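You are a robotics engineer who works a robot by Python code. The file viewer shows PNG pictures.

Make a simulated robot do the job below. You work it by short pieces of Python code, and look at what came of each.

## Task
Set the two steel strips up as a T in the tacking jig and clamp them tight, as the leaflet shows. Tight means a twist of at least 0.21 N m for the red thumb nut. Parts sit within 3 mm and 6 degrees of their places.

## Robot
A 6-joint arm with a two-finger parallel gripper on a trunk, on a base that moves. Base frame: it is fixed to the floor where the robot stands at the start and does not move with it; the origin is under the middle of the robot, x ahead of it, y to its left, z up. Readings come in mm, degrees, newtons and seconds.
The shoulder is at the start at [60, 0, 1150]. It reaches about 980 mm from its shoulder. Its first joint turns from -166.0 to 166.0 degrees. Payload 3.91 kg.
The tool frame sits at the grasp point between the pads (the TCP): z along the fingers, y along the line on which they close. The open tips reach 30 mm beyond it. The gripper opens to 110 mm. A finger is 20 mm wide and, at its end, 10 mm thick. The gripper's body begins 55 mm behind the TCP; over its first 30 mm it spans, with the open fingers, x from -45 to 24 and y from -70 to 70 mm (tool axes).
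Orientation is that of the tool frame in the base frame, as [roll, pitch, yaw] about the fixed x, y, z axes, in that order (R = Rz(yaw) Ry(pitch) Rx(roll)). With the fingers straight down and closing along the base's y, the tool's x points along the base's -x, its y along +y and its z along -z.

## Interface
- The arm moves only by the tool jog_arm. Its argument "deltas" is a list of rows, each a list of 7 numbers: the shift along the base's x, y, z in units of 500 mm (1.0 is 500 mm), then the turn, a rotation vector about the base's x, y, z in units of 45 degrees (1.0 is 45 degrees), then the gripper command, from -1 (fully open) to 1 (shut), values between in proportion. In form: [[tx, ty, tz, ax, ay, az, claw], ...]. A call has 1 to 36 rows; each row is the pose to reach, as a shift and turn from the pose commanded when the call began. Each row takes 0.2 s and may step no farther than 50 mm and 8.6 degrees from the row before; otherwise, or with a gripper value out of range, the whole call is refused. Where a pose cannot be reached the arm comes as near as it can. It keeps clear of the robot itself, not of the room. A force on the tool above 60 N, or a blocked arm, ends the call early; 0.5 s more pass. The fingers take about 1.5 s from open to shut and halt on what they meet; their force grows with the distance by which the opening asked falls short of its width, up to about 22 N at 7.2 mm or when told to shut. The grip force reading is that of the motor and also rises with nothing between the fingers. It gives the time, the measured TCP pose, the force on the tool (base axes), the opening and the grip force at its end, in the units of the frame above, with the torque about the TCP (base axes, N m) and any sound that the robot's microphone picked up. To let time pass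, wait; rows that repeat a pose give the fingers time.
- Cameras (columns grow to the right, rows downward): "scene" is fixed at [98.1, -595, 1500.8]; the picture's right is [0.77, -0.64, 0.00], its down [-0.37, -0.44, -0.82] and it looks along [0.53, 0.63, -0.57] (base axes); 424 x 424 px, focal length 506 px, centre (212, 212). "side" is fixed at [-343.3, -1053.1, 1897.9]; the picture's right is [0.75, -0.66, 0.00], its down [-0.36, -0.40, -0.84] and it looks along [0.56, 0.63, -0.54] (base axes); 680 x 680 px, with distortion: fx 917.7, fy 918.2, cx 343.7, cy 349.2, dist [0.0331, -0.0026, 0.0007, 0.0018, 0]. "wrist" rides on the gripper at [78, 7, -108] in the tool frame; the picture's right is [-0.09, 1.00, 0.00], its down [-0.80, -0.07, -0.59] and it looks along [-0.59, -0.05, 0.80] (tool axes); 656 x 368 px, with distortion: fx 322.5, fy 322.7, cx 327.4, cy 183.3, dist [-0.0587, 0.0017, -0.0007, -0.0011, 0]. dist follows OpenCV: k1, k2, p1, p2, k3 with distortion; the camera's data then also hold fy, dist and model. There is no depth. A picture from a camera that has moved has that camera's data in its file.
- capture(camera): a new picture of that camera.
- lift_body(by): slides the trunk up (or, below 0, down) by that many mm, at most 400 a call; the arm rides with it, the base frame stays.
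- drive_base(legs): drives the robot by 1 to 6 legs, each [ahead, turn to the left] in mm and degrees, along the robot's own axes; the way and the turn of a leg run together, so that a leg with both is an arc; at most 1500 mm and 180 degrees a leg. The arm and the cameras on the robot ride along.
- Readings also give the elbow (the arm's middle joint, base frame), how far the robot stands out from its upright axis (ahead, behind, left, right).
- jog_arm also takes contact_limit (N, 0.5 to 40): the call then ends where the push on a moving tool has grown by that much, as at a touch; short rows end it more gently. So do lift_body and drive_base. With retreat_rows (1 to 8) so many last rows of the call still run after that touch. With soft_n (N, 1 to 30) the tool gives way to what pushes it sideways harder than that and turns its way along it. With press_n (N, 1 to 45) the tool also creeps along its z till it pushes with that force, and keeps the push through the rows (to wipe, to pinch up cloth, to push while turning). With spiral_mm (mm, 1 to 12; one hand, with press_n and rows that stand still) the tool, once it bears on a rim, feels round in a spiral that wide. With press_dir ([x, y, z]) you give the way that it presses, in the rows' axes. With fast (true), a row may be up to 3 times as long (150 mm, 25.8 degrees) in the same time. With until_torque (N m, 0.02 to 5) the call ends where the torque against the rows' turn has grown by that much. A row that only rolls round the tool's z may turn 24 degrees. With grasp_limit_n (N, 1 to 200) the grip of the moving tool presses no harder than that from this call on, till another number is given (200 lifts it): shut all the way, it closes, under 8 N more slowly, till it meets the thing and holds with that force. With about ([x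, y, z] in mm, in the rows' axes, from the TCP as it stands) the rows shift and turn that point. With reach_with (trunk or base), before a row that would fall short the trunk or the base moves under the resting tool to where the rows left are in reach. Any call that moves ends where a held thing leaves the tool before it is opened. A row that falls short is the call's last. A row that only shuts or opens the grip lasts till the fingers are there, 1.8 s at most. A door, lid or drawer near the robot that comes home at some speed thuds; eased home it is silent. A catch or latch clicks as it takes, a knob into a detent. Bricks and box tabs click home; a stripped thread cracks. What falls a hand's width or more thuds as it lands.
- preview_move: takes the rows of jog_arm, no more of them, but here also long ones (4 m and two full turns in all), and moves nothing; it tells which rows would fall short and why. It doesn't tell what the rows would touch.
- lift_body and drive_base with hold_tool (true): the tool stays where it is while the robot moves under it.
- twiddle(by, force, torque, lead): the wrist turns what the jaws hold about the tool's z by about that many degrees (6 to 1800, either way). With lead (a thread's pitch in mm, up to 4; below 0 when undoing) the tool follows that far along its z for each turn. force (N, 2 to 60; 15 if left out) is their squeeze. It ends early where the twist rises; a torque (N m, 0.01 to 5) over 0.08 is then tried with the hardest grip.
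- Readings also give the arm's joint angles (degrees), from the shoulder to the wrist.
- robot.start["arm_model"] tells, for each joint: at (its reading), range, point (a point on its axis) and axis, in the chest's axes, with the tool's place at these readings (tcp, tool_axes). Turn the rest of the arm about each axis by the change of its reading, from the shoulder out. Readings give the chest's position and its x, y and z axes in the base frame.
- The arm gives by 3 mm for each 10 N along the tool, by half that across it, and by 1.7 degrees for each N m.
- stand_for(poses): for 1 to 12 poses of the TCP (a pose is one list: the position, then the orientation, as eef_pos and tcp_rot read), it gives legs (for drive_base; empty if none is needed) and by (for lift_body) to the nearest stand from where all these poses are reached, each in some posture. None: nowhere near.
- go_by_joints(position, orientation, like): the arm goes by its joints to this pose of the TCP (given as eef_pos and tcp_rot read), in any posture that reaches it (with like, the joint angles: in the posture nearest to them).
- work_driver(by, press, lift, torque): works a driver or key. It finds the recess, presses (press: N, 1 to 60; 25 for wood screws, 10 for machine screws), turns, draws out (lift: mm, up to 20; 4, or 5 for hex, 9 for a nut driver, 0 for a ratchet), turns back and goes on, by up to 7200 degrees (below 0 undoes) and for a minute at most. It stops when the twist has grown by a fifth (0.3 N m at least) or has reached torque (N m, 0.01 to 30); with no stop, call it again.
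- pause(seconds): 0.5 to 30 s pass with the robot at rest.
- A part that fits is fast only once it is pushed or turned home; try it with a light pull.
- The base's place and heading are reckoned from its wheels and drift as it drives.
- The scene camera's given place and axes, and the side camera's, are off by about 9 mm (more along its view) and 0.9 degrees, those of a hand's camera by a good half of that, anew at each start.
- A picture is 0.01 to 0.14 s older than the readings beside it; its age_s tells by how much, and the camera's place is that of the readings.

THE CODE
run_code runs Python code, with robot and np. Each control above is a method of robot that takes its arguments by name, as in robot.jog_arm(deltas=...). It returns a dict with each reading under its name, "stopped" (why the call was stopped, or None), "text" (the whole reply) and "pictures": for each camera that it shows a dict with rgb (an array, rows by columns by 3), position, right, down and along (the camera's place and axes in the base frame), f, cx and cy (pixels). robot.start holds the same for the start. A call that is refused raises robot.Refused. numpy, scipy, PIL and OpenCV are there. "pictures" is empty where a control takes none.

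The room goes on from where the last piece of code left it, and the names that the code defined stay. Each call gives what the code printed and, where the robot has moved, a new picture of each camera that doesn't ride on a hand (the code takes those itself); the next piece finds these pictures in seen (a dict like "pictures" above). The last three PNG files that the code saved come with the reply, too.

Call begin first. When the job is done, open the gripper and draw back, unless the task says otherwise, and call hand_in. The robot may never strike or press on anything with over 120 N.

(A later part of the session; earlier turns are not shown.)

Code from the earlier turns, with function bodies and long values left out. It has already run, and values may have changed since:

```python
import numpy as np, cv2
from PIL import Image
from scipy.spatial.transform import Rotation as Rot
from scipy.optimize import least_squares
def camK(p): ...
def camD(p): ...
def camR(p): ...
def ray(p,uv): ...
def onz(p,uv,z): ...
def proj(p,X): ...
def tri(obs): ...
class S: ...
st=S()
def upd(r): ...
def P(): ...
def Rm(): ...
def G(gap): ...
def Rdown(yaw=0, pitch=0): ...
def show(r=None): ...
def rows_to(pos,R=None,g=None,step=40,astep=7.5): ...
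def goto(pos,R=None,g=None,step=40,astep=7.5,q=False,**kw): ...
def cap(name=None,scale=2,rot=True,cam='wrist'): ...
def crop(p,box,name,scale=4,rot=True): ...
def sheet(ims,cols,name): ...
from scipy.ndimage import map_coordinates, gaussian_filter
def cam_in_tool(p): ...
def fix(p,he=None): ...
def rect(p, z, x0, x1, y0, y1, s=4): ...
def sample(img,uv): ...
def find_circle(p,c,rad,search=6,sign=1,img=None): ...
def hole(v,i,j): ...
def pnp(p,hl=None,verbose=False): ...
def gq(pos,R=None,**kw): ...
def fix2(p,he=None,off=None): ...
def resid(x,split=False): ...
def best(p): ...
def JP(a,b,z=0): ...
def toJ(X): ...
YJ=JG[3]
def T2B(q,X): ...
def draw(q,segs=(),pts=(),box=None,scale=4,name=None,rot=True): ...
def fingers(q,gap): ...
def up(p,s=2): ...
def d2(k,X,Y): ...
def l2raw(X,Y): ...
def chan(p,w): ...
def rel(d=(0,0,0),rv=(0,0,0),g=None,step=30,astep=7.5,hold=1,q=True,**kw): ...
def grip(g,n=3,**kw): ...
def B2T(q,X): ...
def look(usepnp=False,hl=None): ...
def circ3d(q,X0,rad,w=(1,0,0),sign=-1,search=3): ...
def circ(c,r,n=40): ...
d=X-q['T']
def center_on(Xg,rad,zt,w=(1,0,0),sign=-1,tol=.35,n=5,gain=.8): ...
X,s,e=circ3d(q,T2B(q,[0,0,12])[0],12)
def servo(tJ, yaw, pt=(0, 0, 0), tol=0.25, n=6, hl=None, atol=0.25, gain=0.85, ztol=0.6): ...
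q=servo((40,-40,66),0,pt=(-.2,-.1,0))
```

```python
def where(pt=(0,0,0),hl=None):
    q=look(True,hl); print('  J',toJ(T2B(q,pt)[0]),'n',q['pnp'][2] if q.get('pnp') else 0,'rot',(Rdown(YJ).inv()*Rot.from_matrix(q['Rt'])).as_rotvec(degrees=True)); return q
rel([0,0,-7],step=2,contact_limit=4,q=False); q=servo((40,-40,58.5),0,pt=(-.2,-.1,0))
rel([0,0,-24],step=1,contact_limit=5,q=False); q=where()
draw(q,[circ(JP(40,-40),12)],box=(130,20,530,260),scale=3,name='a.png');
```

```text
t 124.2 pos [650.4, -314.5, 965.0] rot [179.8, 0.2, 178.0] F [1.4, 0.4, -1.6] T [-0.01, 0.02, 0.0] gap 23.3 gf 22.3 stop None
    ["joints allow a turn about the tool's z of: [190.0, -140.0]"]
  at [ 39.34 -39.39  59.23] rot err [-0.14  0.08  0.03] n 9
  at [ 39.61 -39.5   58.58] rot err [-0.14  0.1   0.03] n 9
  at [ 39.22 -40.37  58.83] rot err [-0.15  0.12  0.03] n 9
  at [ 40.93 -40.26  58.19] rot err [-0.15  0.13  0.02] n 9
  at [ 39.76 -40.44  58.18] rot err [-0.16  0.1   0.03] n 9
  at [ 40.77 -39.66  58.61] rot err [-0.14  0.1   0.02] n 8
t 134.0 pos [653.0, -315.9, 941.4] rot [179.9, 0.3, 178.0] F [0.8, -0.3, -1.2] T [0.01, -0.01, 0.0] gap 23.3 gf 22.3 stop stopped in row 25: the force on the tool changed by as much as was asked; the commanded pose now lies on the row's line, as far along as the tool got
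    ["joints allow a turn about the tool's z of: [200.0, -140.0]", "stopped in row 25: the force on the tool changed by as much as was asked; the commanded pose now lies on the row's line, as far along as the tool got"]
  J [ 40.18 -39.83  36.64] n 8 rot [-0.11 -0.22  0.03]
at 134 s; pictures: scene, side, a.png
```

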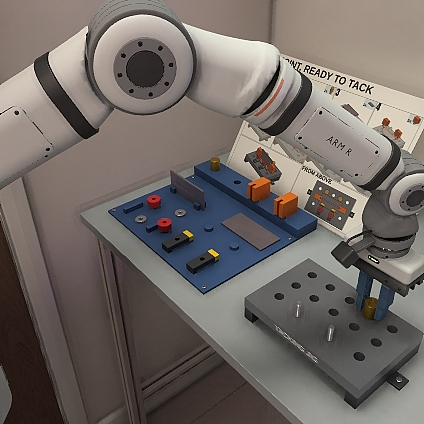

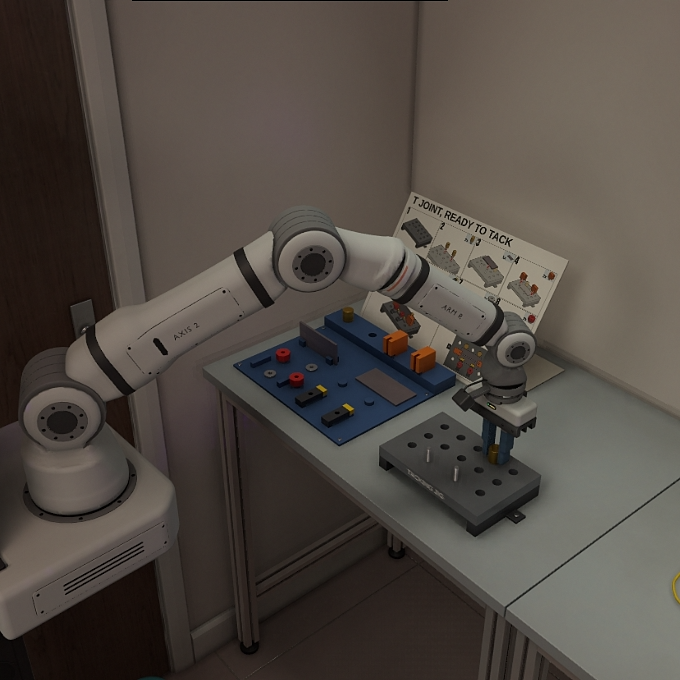

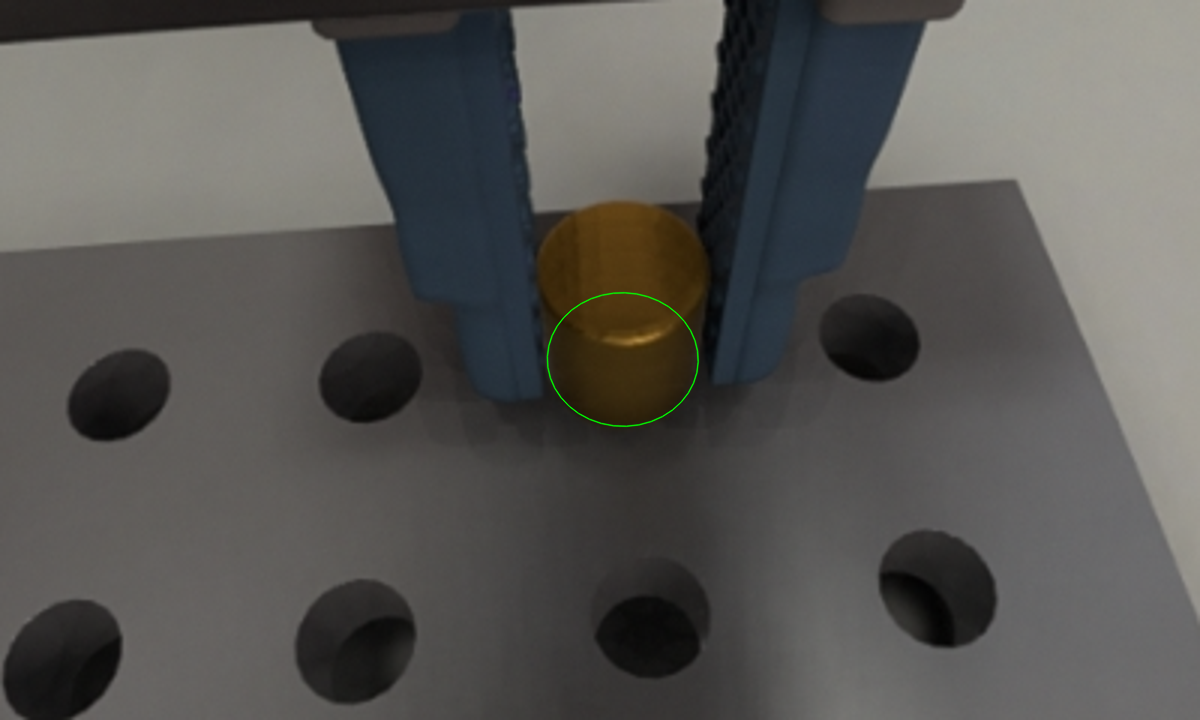

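```python
rel([0,0,-4],step=.5,contact_limit=10,q=False); q=where()
grip(G(45)); rel([0,0,60],step=15)
q=look(True); X,s,e=circ3d(q,JP(40,-40,24),12); print('pin1',toJ(X),s,e)
gq(JP(40,-20,130),Rdown(YJ))
gq([760,214,1035],Rdown(YJ),g=G(50))
gq([794,214.7,960],Rdown(YJ))
q,X=center_on([794,214.7,913],12,45,tol=.8)
rel([0,0,-33],step=10,contact_limit=5)
q,X=center_on(X,12,12,tol=.45)
draw(q,[circ(X,12)]+fingers(q,50),box=(220,80,440,260),name='a.png');
```

```text
t 135.9 pos [653.0, -315.8, 941.4] rot [179.9, 0.3, 178.0] F [-0.1, -0.2, 6.6] T [0.01, 0.08, -0.05] gap 23.3 gf 22.0 stop None
    ["joints allow a turn about the tool's z of: [200.0, -140.0]"]
  J [ 40.17 -39.81  36.61] n 8 rot [-0.08 -0.23  0.04]
t 138.1 pos [653.3, -315.9, 941.1] rot [179.9, 0.3, 178.0] F [0.4, -0.3, -0.1] T [-0.01, -0.01, 0.02] gap 45.4 gf 0.0 stop None
    ['mean force: [-0.28, 0.24, -0.32]']
pin1 [ 40.75 -39.71  23.45] 0.986823959050413 0.12003782531672454
  in tool [ 0.73  0.71 48.92] 1.0 0.1
  in tool [ 0.64 -0.37 45.74] 1.0 0.1
  in tool [ 0.54 -1.38 12.53] 1.0 0.06
  in tool [ 1.05  0.1  12.09] 1.0 0.07
  in tool [-0.85 -0.46 12.1 ] 1.0 0.07
  in tool [ 0.1   0.16 11.82] 1.0 0.07
at 151 s; pictures: scene, side, a.png
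```

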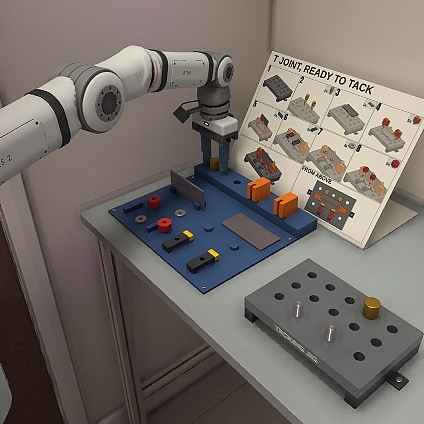

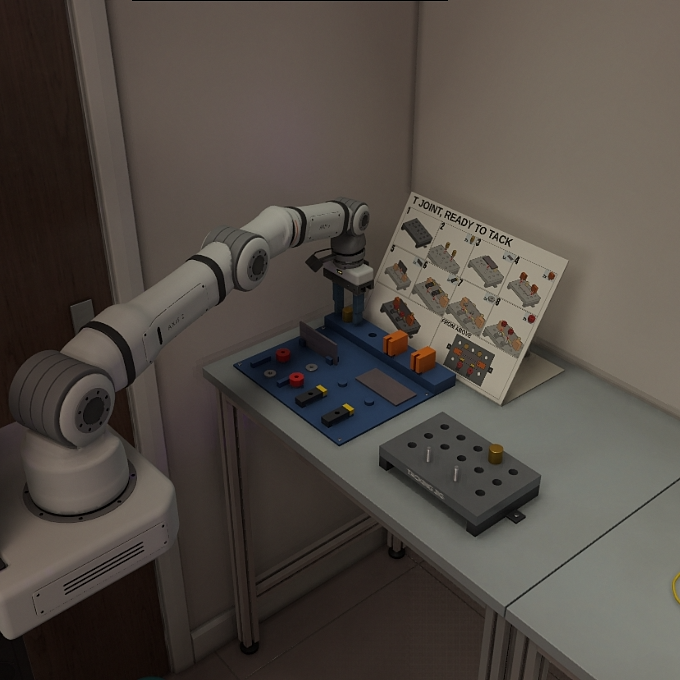

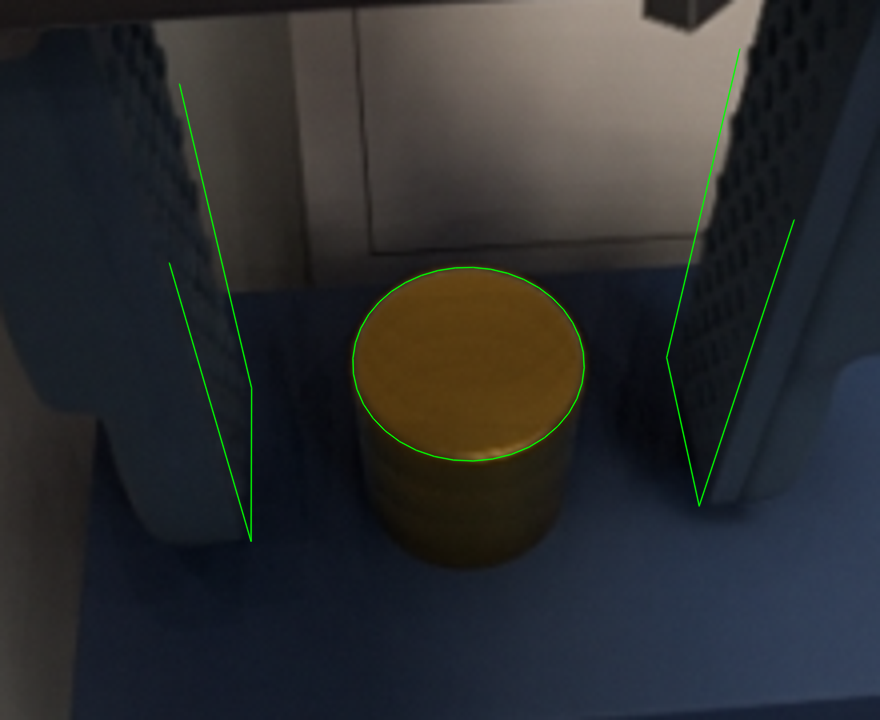

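```python
grip(1.0)
rel([0,0,10],step=2); rel([0,0,35],step=6,q=False)
rel([-30,0,60])
gq(JP(40,40,125),Rdown(YJ))
gq(JP(40,40,66),Rdown(YJ))
q=servo((40,40,60),0,pt=(.4,.1,0),tol=.4)
rel([0,0,-26],step=1,contact_limit=6,q=False); q=where()
draw(q,[circ(JP(40,40),12)],box=(130,20,530,260),scale=3,name='a.png');
```

```text
t 153.4 pos [795.2, 215.0, 924.7] rot [-179.9, -0.1, 178.5] F [-0.2, 1.1, -0.2] T [0.02, 0.01, 0.0] gap 23.2 gf 21.7 stop None
    ['mean force: [-0.02, 0.74, 0.19]']
t 156.5 pos [793.3, 214.0, 970.9] rot [-179.9, -0.1, 178.5] F [-0.6, -0.9, -0.9] T [0.0, -0.01, 0.02] gap 23.2 gf 21.3 stop None
    ["joints allow a turn about the tool's z of: [150.0, -190.0]"]
  at [38.87 41.71 66.46] rot err [-0.   -0.19  0.1 ] n 7
  at [39.83 39.8  59.71] rot err [ 0.03 -0.1   0.11] n 7
t 168.9 pos [655.6, -234.6, 941.6] rot [-180.0, -0.1, 178.0] F [0.1, -0.4, 1.0] T [0.03, 0.03, -0.02] gap 23.2 gf 21.7 stop stopped in row 26: the force on the tool changed by as much as was asked; the commanded pose now lies on the row's line, as far along as the tool got
    ["joints allow a turn about the tool's z of: [190.0, -150.0]", "stopped in row 26: the force on the tool changed by as much as was asked; the commanded pose now lies on the row's line, as far along as the tool got"]
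  J [40.6  39.89 36.55] n 7 rot [-0.01  0.12  0.11]
at 169 s; pictures: scene, side, a.png
```

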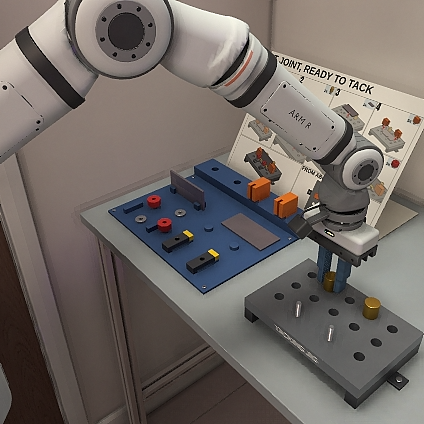

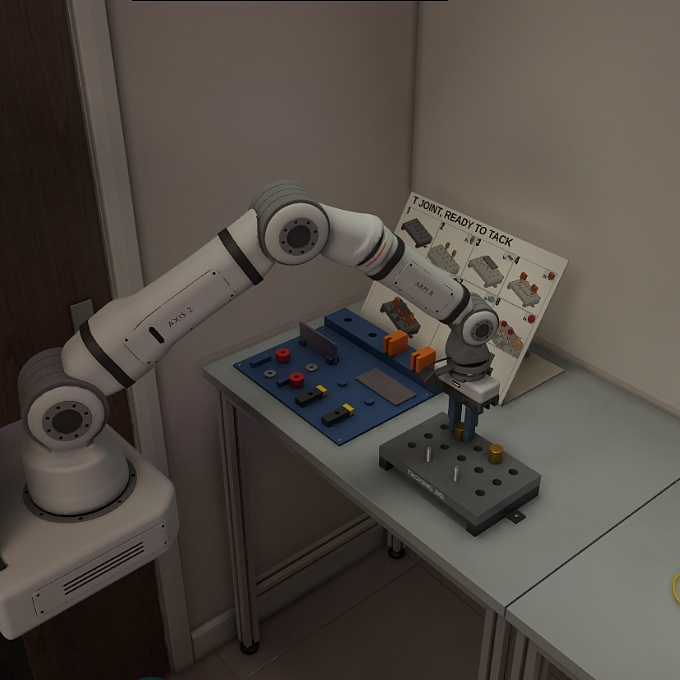

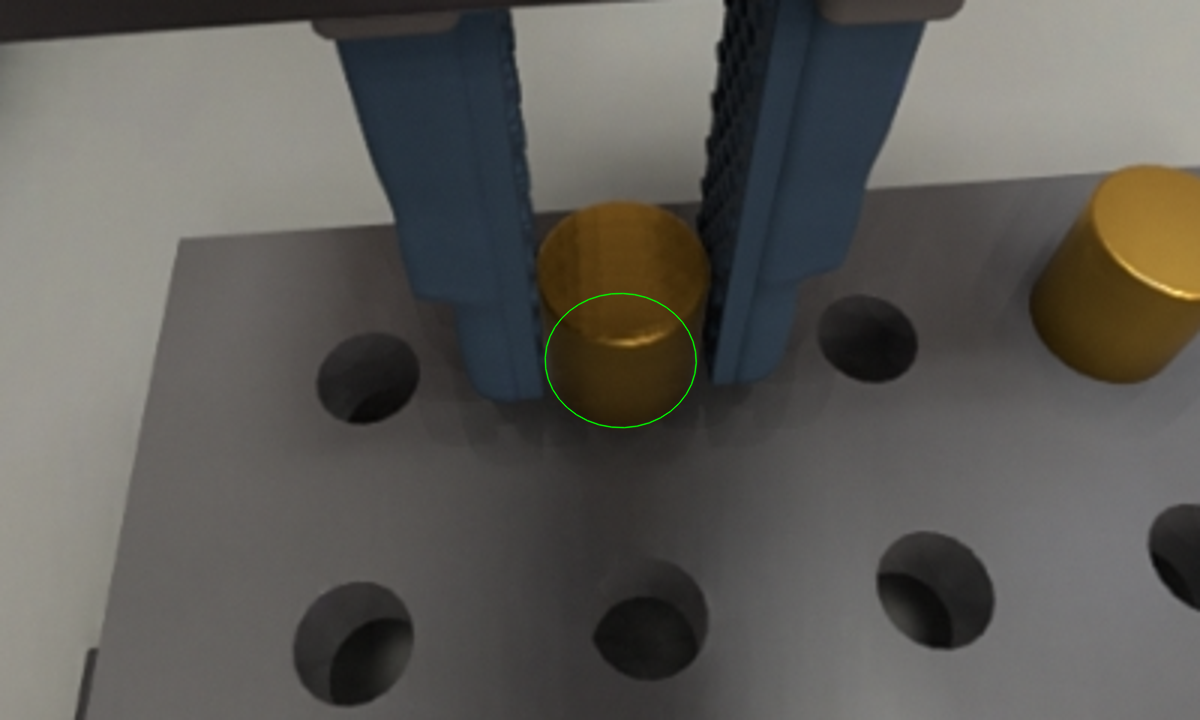

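```python
rel([0,0,-3],step=.5,contact_limit=10,q=False)
grip(G(45)); rel([0,0,70],step=15)
gq([690,-120,1020],Rdown(YJ+45),g=G(90))
gq([700,-20,960],Rdown(YJ+90))
q1=look()
gq([700,10,945],Rdown(YJ+90))
q2=look()
def rectpts(c,lx,ly,yaw,dz=0):
    R=Rot.from_euler('z',yaw,degrees=True); return np.array(c)+R.apply(np.array([[lx/2,ly/2,dz],[lx/2,-ly/2,dz],[-lx/2,-ly/2,dz],[-lx/2,ly/2,dz],[lx/2,ly/2,dz]]))
def dense(Pn,n=12): return np.concatenate([np.linspace(a,b,n) for a,b in zip(Pn[:-1],Pn[1:])])
m=dense(rectpts([700.7,.3,870],55,120,-2))
sheet([draw(q,[m],box=(130,0,530,260),scale=3) for q in(q1,q2)],1,'a.png')
```

```text
t 170.5 pos [655.6, -234.7, 941.6] rot [179.9, 0.0, 178.0] F [1.1, 2.1, 3.8] T [0.06, 0.02, -0.05] gap 23.2 gf 22.2 stop None
    ["joints allow a turn about the tool's z of: [190.0, -150.0]"]
t 172.7 pos [655.9, -234.7, 941.3] rot [-180.0, -0.1, 178.0] F [0.9, -0.5, -0.2] T [0.0, 0.02, 0.02] gap 45.0 gf 0.1 stop None
    ['mean force: [-0.19, -0.06, -0.03]']
at 181 s; pictures: scene, side, a.png
```

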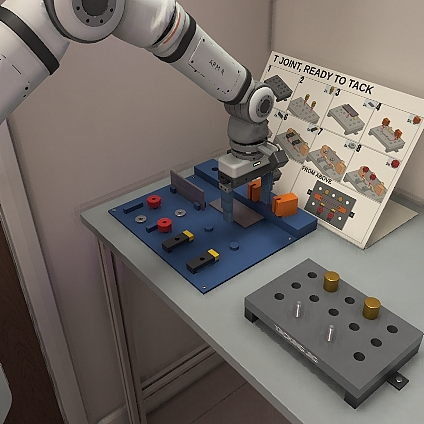

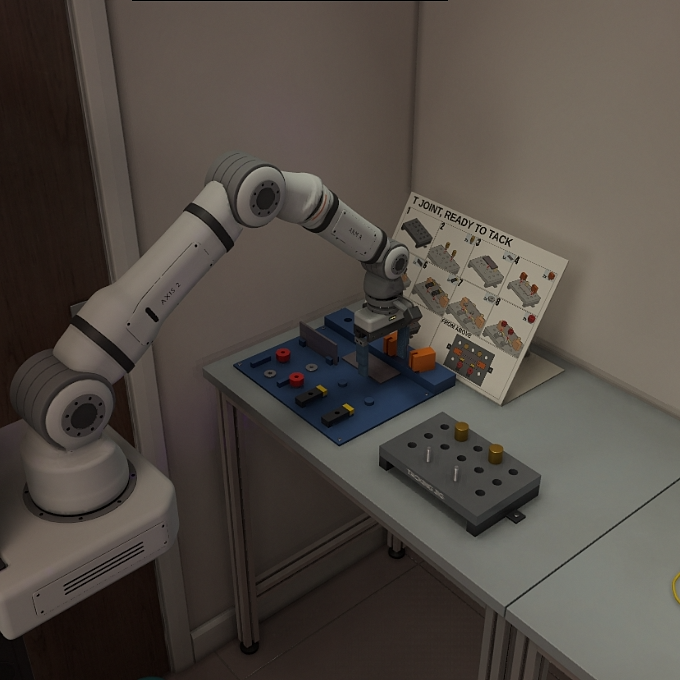

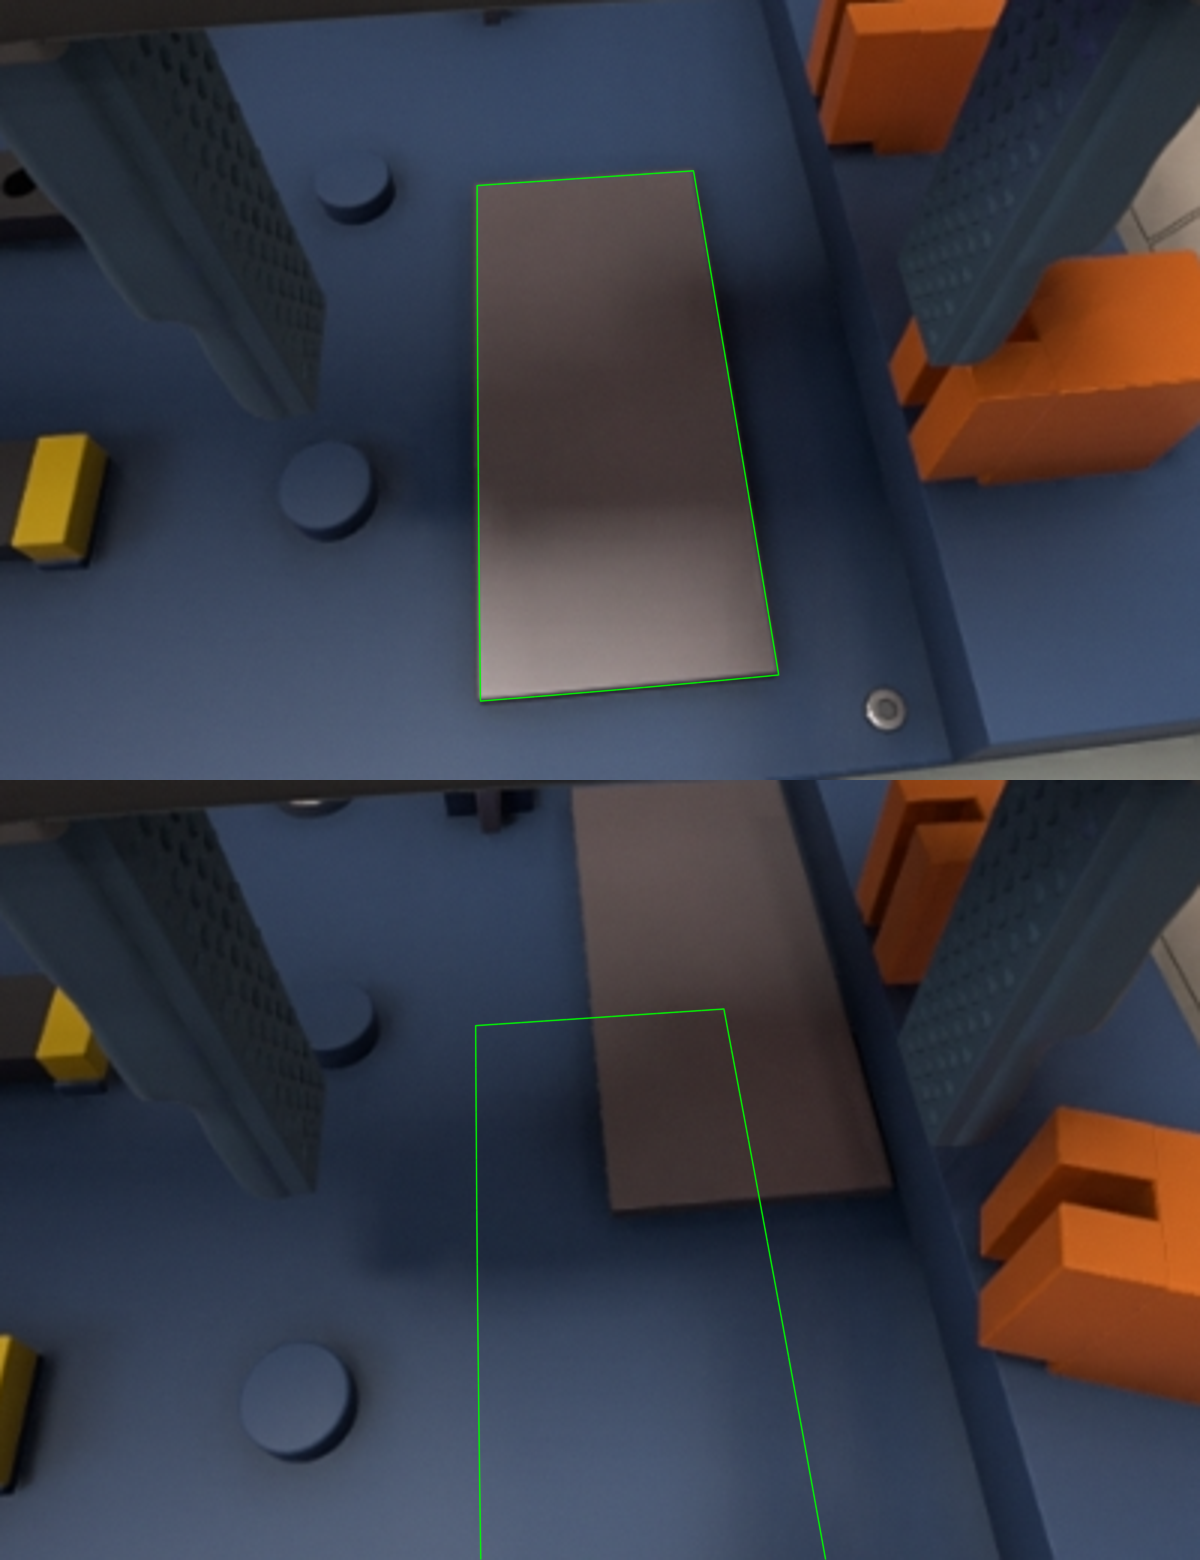

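```python
print(st.r['text'])
Image.fromarray(seen['side']['rgb'][290:450,220:470]).resize((1500,960),Image.BICUBIC).save('a.png')
Image.fromarray(seen['scene']['rgb'][140:300,100:330]).resize((1380,960),Image.BICUBIC).save('b.png')
p=cap('c.png')
```

```text
clock: 180.6
eef_pos: [700.7, 10.7, 944.7]
tcp_rot: [-179.7, -0.3, -91.9]
contact_force: [0.4, 0.1, 0.7]
mean force: [0.23, 0.02, 0.36]
ft_torque: [0.0, 0.02, -0.02]
finger_gap: 89.9
finger_force: 0.1
joint angles: [-1.0, 51.9, 0.0, 79.9, -0.3, 48.0, -86.9]
elbow: [398.1, 5.5, 1367.3]
trunk travel left (down, up): [-575.0, 35.0]
robot x, y, heading: [5.8, 0.8, 0.1]
stands out: [760.0, 260.0, 263.0, 263.0]
chest position: [-0.4, 0.7, 1149.4]
chest axes: [[1.0, 0.0, -0.0002], [0.0, 1.0, 0.0], [0.0002, 0.0, 1.0]]
at 181 s; pictures: a.png, b.png, c.png
```

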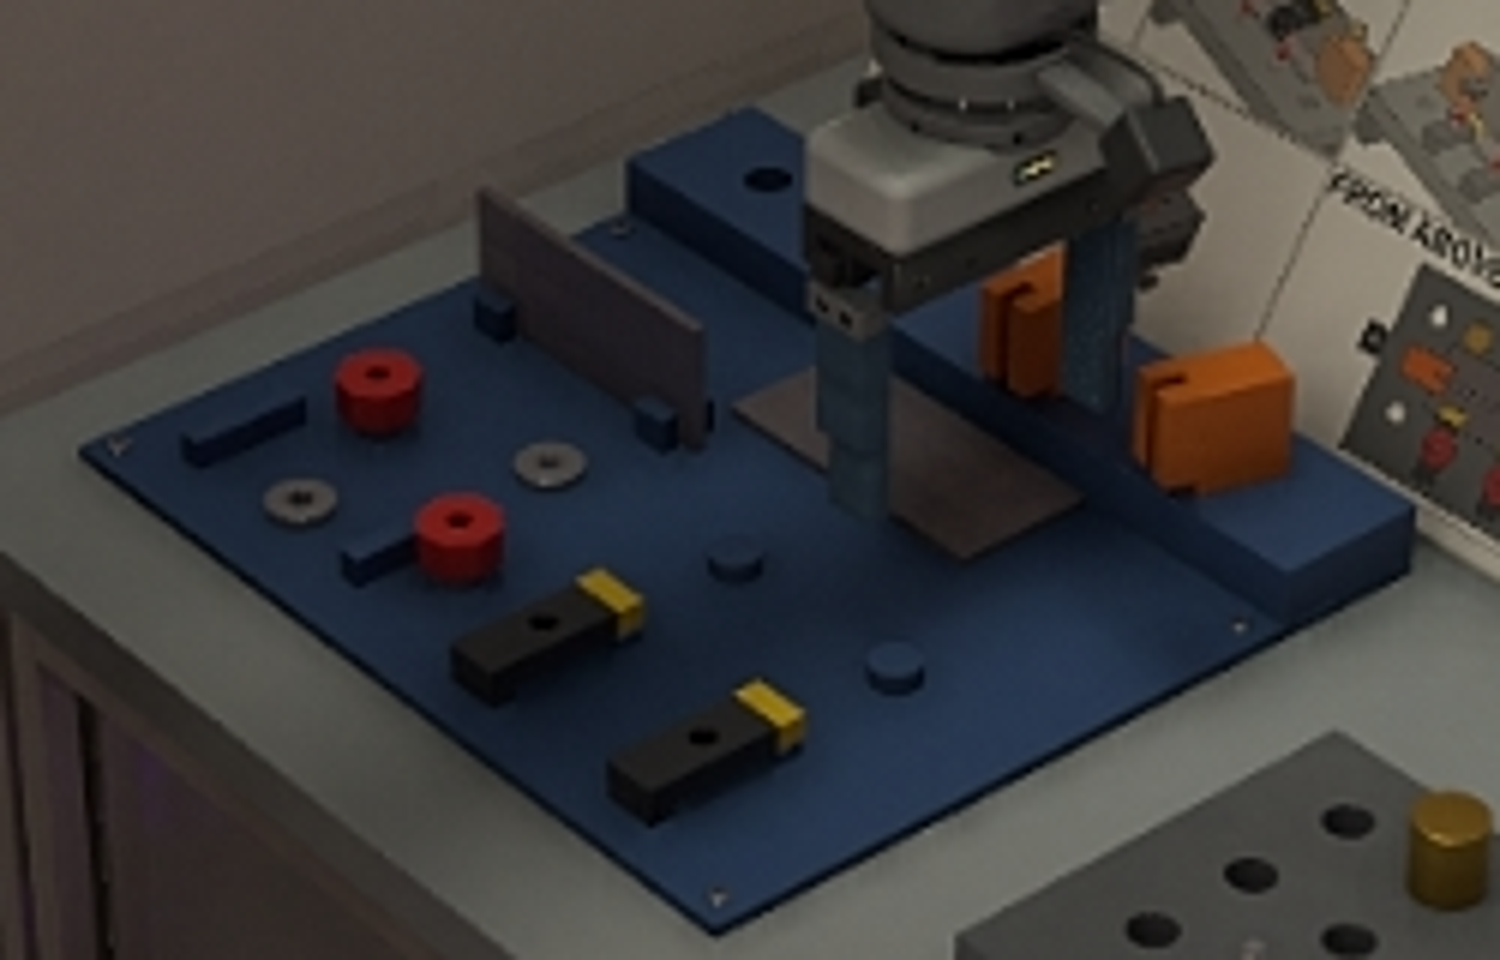

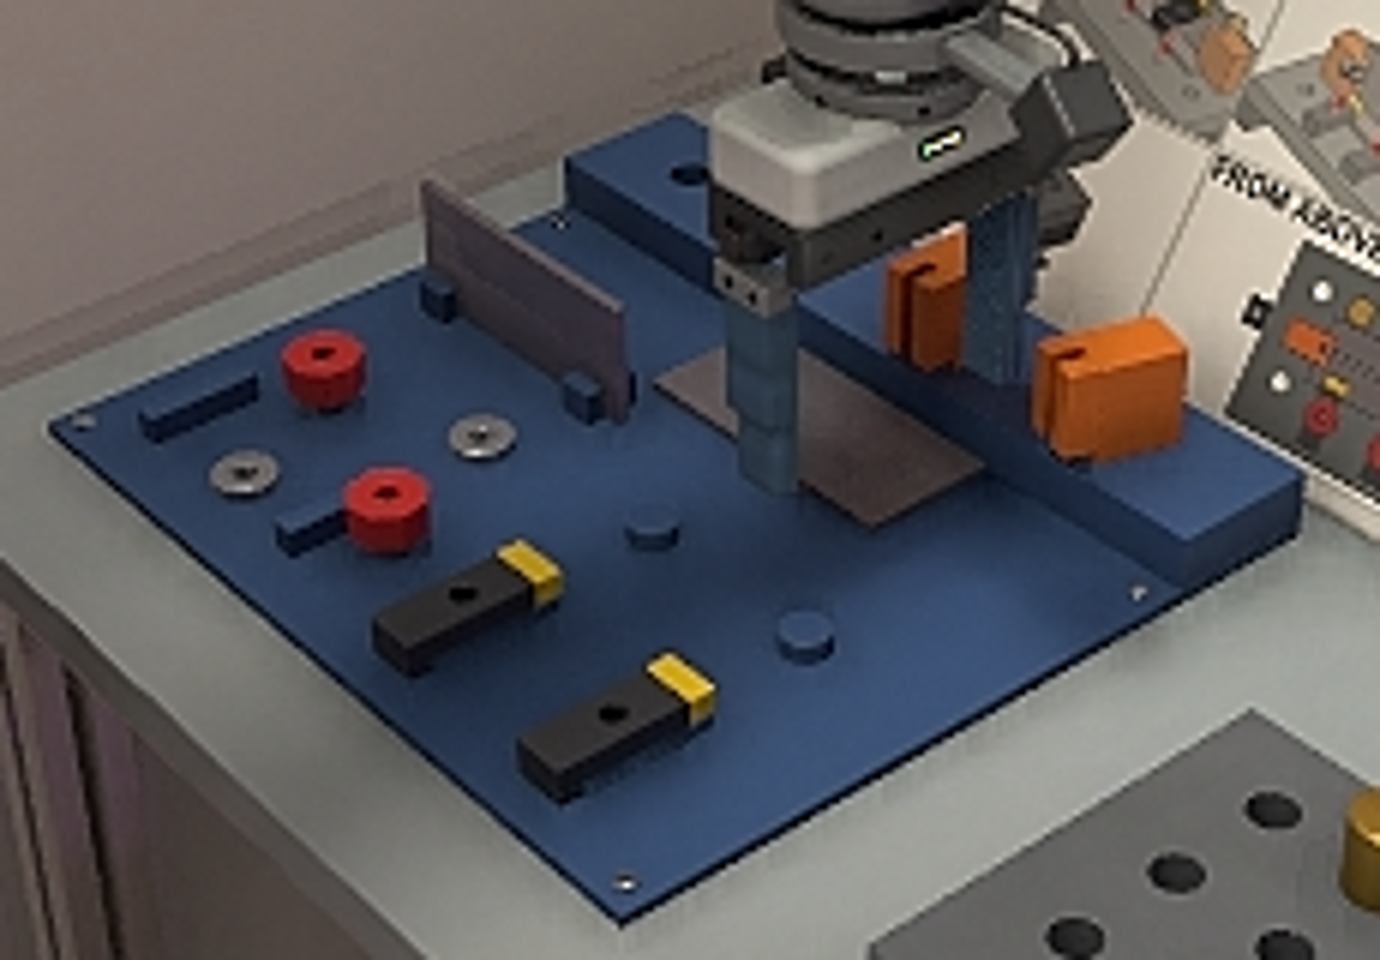

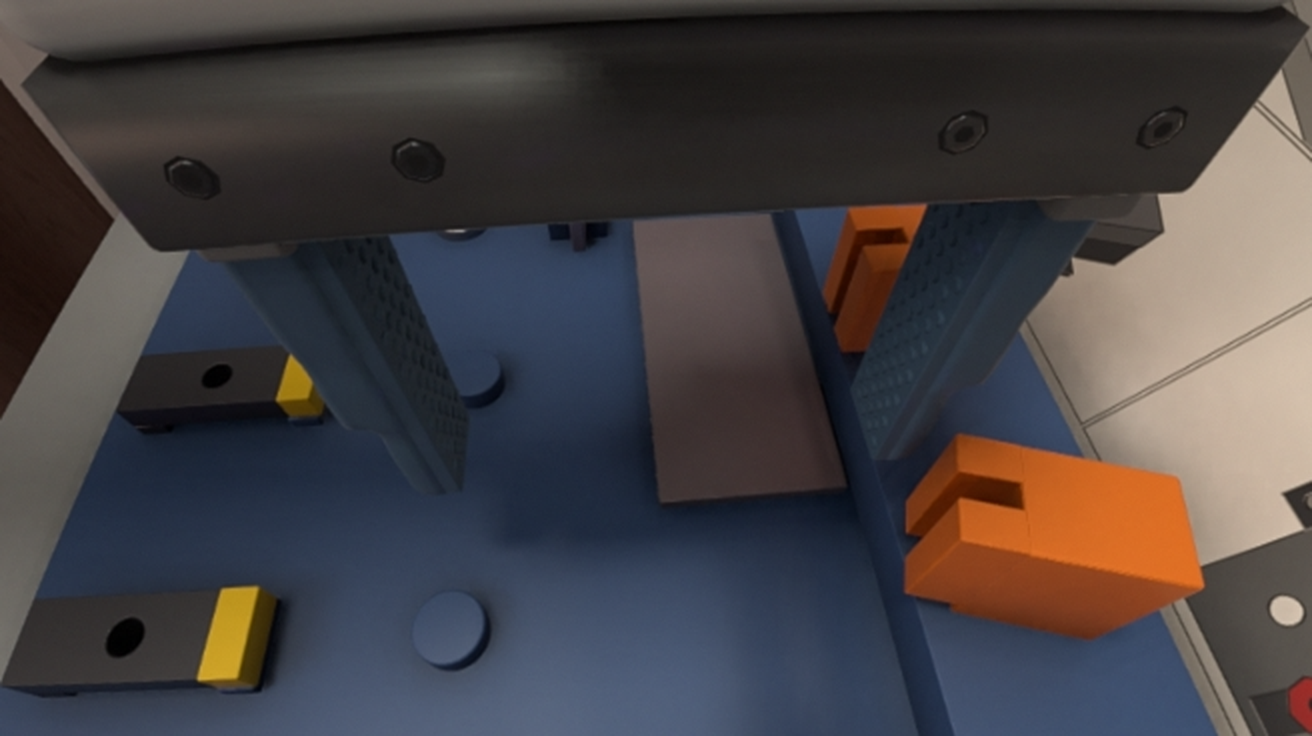

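```python
grip(G(60)); rel([0,0,40],step=10,contact_limit=5)
gq([715,50,985],Rdown(YJ+90),g=G(75))
q=look()
def edge_pts(q,img,pts,nrm,rng=2.5,sign=0):
    # pts Nx3 on model edge, nrm Nx3 outward; returns measured 3D points and strengths
    rr=np.arange(-rng,rng+.01,.1); S_=pts[:,None]+nrm[:,None]*rr[None,:,None]
    uv=proj(q,S_.reshape(-1,3))
    if img.ndim==2: img=img[...,None]
    pr=np.stack([sample(img[...,c],uv).reshape(len(pts),-1) for c in range(img.shape[2])],-1)
    g=np.gradient(pr,axis=1)*10
    g=np.linalg.norm(g,axis=2) if sign==0 else np.clip(sign*g[...,0],0,None)
    k=g.argmax(1); w=g**4*(np.abs(np.arange(len(rr))[None]-k[:,None])<=7)+1e-12
    off=(w*rr).sum(1)/w.sum(1); u=proj(q,pts)
    ok=(u[:,0]>2)&(u[:,0]<653)&(u[:,1]>2)&(u[:,1]<250)
    return pts+nrm*off[:,None],g.max(1)*ok
def fit_rect(q,c,lx,ly,yaw,w=(1,0,-1),sign=-1,rngs=(5,2,1.2),size=False,minS=4,sides=(0,1,2,3),frac=.42):
    img=chan(q,w) if w is not None else gaussian_filter(q['rgb'].astype(float),(0.6,0.6,0)); x=np.array([c[0],c[1],yaw,lx,ly],float)
    for rng in rngs:
        R=Rot.from_euler('z',x[2],degrees=True); t=np.linspace(-frac,frac,24); o=np.ones_like(t); L=[];N=[]
        for sd_ in sides:
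            n=[(1,0),(0,1),(-1,0),(0,-1)][sd_]
            L.append(np.c_[n[0]*x[3]/2+abs(n[1])*t*x[3],n[1]*x[4]/2+abs(n[0])*t*x[4],0*t]); N.append(np.c_[n[0]*o,n[1]*o,0*t])
        L=np.concatenate(L);N=np.concatenate(N)
        M,s=edge_pts(q,img,np.r_[x[:2],c[2]]+R.apply(L),R.apply(N),rng,sign); ok=s>minS
        def res(v):
            v=np.r_[v,x[len(v):]]; l=Rot.from_euler('z',-v[2],degrees=True).apply(M-np.r_[v[:2],c[2]])
            return ((l*N).sum(1)-(np.abs(N[:,0])*v[3]+np.abs(N[:,1])*v[4])/2)[ok]
        f=least_squares(res,x if size else x[:3],loss='cauchy',f_scale=.3); x[:len(f.x)]=f.x
    return x,[int((np.abs(f.fun)<.4)[(np.repeat(np.arange(len(sides)),24))[ok]==i].sum()) for i in range(len(sides))]
print('before',fit_rect(q1,[700.7,.3,870],55,120,-2,size=True))
x,e=fit_rect(q,[731,75,870],55,120,-2,size=True,rngs=(8,3,1.5)); print(x,e)
draw(q,[dense(rectpts([x[0],x[1],870],x[3],x[4],x[2]))],box=(130,0,530,260),scale=3,name='a.png');
```

```text
t 183.1 pos [698.8, 10.7, 945.6] rot [-179.7, -0.3, -91.9] F [-1.0, -0.4, 1.1] T [0.0, -0.02, 0.01] gap 59.8 gf 0.2 stop None
    ['mean force: [-0.17, 0.37, -0.03]']
before (array([700.46,   0.47,  -1.87,  55.96, 120.68]), [24, 24, 24, 24])
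[729.08  73.39  -1.57  56.3  120.83] [10, 21, 24, 24]
at 187 s; pictures: scene, side, a.png
```

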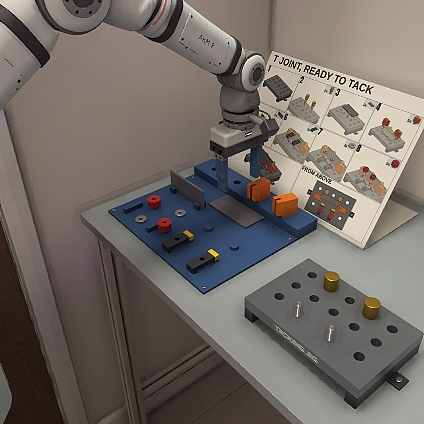

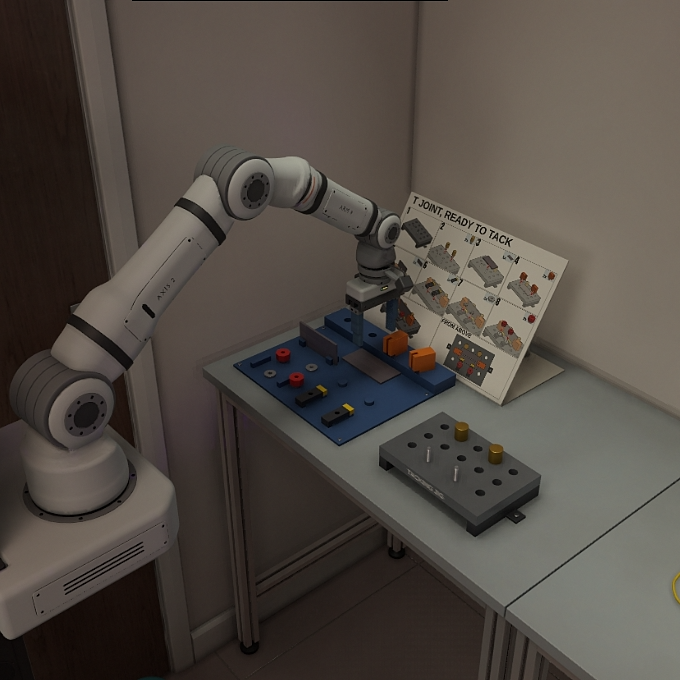

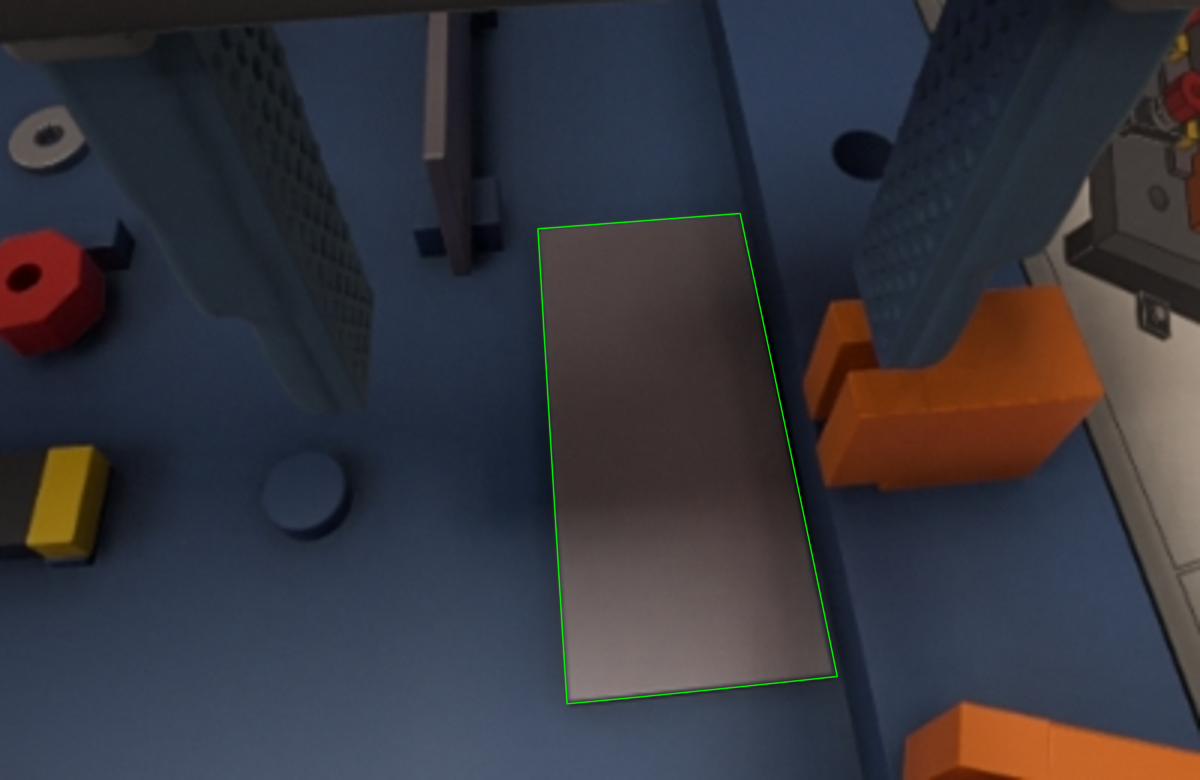

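```python
gq([726,73.4,1000],Rdown(YJ),g=G(50))
gq([727,73.4,935],Rdown(YJ),step=15,contact_limit=5)
gq([727,73.4,907],Rdown(YJ),step=7,contact_limit=4)
rel([0,0,-11],step=.7,contact_limit=3,q=False)
q=look(); print(q['T']); draw(q,[dense(rectpts([729,73.4,870],56,120,-1.6))],scale=2,name='a.png');
```

```text
t 198.5 pos [726.6, 73.9, 901.8] rot [-180.0, -0.2, 178.5] F [-0.8, -1.2, 0.9] T [0.03, 0.02, -0.01] gap 49.8 gf 0.1 stop stopped in row 13: the force on the tool changed by as much as was asked; the commanded pose now lies on the row's line, as far along as the tool got
    ["joints allow a turn about the tool's z of: [160.0, -180.0]", "stopped in row 13: the force on the tool changed by as much as was asked; the commanded pose now lies on the row's line, as far along as the tool got"]
[727.26  74.49 901.32]
at 199 s; pictures: scene, side, a.png
```

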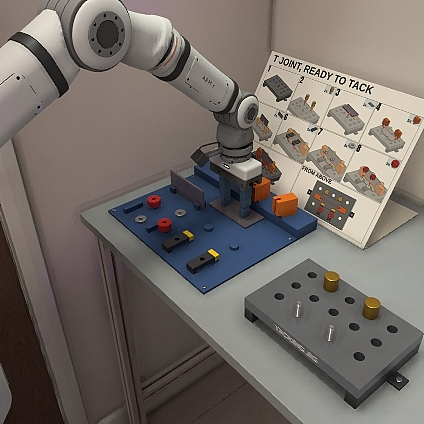

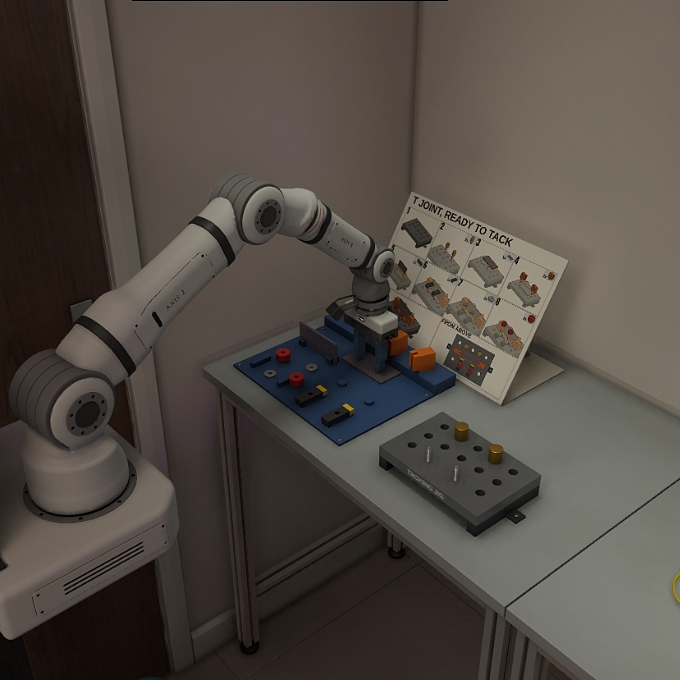

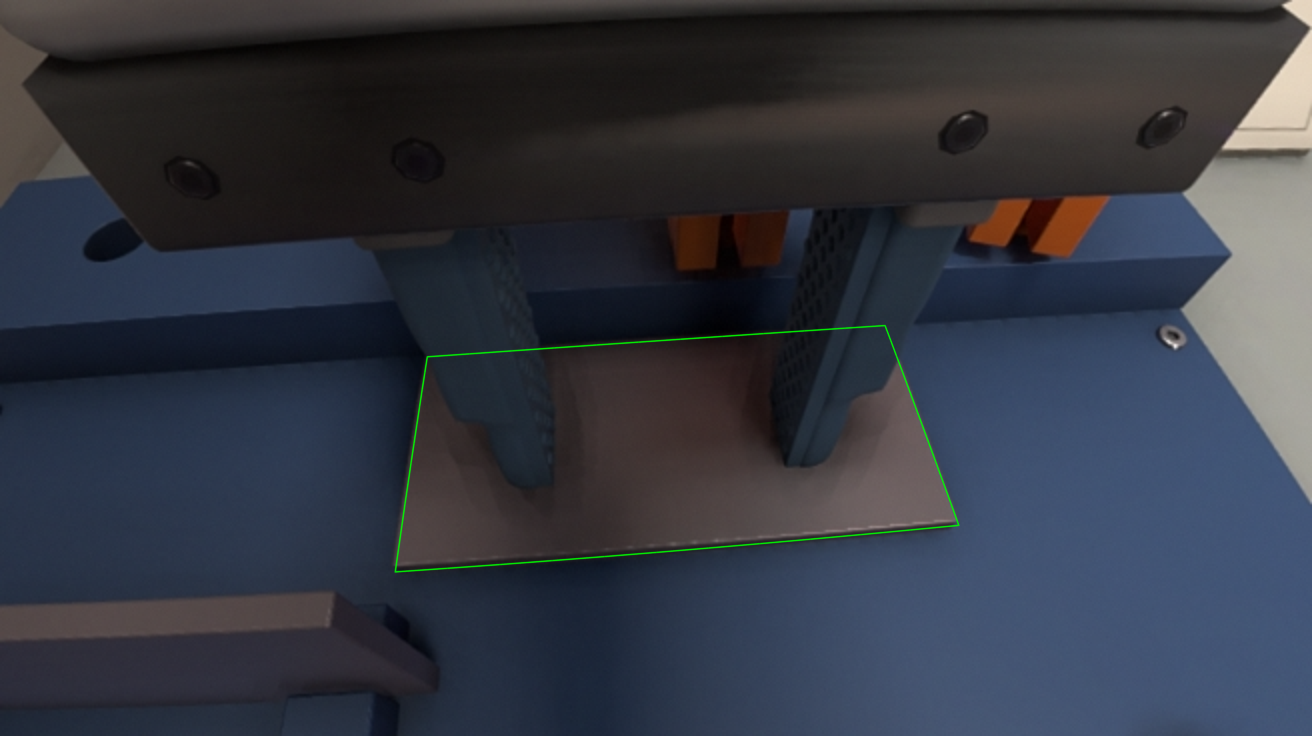

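```python
rows=[[0,0,0,0,0,0,st.g]]*4+[[-6*k/10/500,-25*k/10/500,0,0,0,0,st.g] for k in range(1,11)]+[[-6/500,-25/500,0,0,0,0,st.g]]*2
upd(robot.jog_arm(deltas=rows,press_n=8)); show()
q=look(); print(q['T']); draw(q,[dense(rectpts([729,73.4,871],56,120,-1.6))],scale=2,name='a.png');
```

```text
t 201.9 pos [720.1, 48.0, 901.4] rot [-180.0, -0.1, 178.5] F [1.0, -1.5, 9.4] T [0.05, 0.01, 0.02] gap 49.7 gf 0.1 stop None
    ['mean force: [0.61, -0.54, 7.93]', "joints allow a turn about the tool's z of: [160.0, -170.0]"]
[720.39  48.62 901.52]
at 202 s; pictures: scene, side, a.png
```

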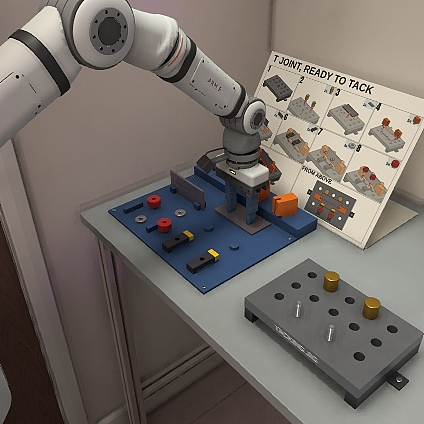

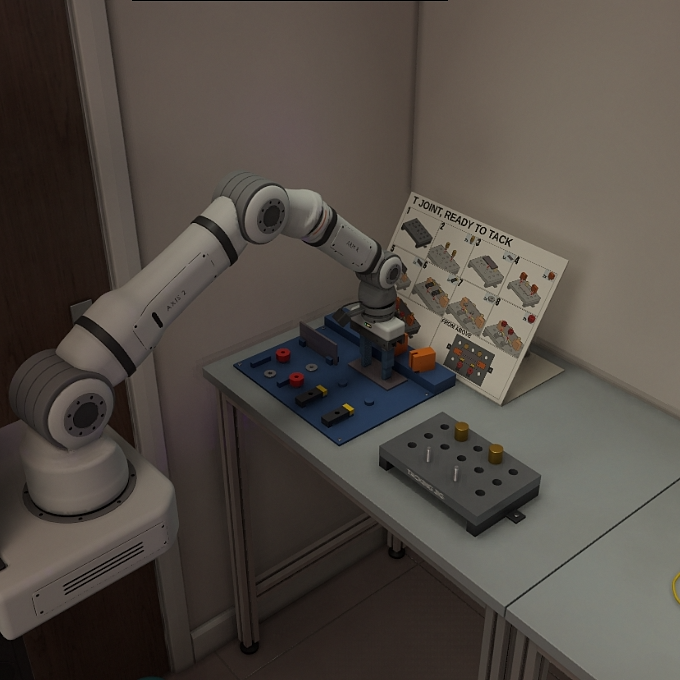

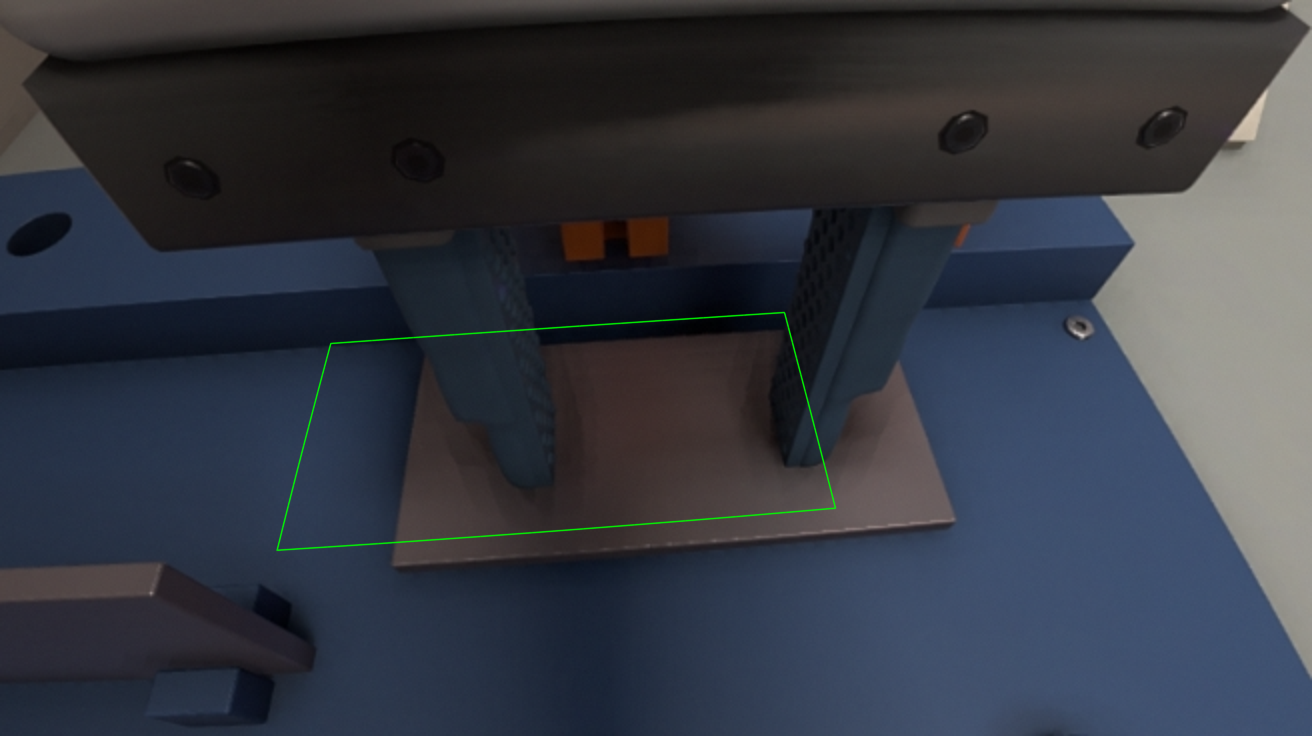

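```python
rows=[[-25*k/14/500,-26*k/14/500,0,0,0,0,st.g] for k in range(1,15)]+[[-25/500,-26/500,0,0,0,0,st.g]]*2
upd(robot.jog_arm(deltas=rows,press_n=8)); show()
rel([0,0,8],step=2); rel([0,0,62],step=15)
gq([697,5,975],Rdown(YJ+90),g=G(70))
q=look(); x,e=fit_rect(q,[697.5,21,871.3],56,120,-1.6,size=True); print(x,e)
draw(q,[dense(rectpts([x[0],x[1],871.3],x[3],x[4],x[2]))],box=(130,0,530,260),scale=3,name='a.png');
```

```text
t 205.3 pos [696.0, 23.3, 901.7] rot [-179.9, 0.1, 178.5] F [3.6, 2.2, 8.4] T [0.06, 0.0, 0.02] gap 49.7 gf 0.0 stop None
    ['mean force: [2.84, 1.93, 7.63]', "joints allow a turn about the tool's z of: [170.0, -170.0]"]
[697.58  21.38  -1.72  55.49 119.33] [24, 22, 24, 24]
at 211 s; pictures: scene, side, a.png
```

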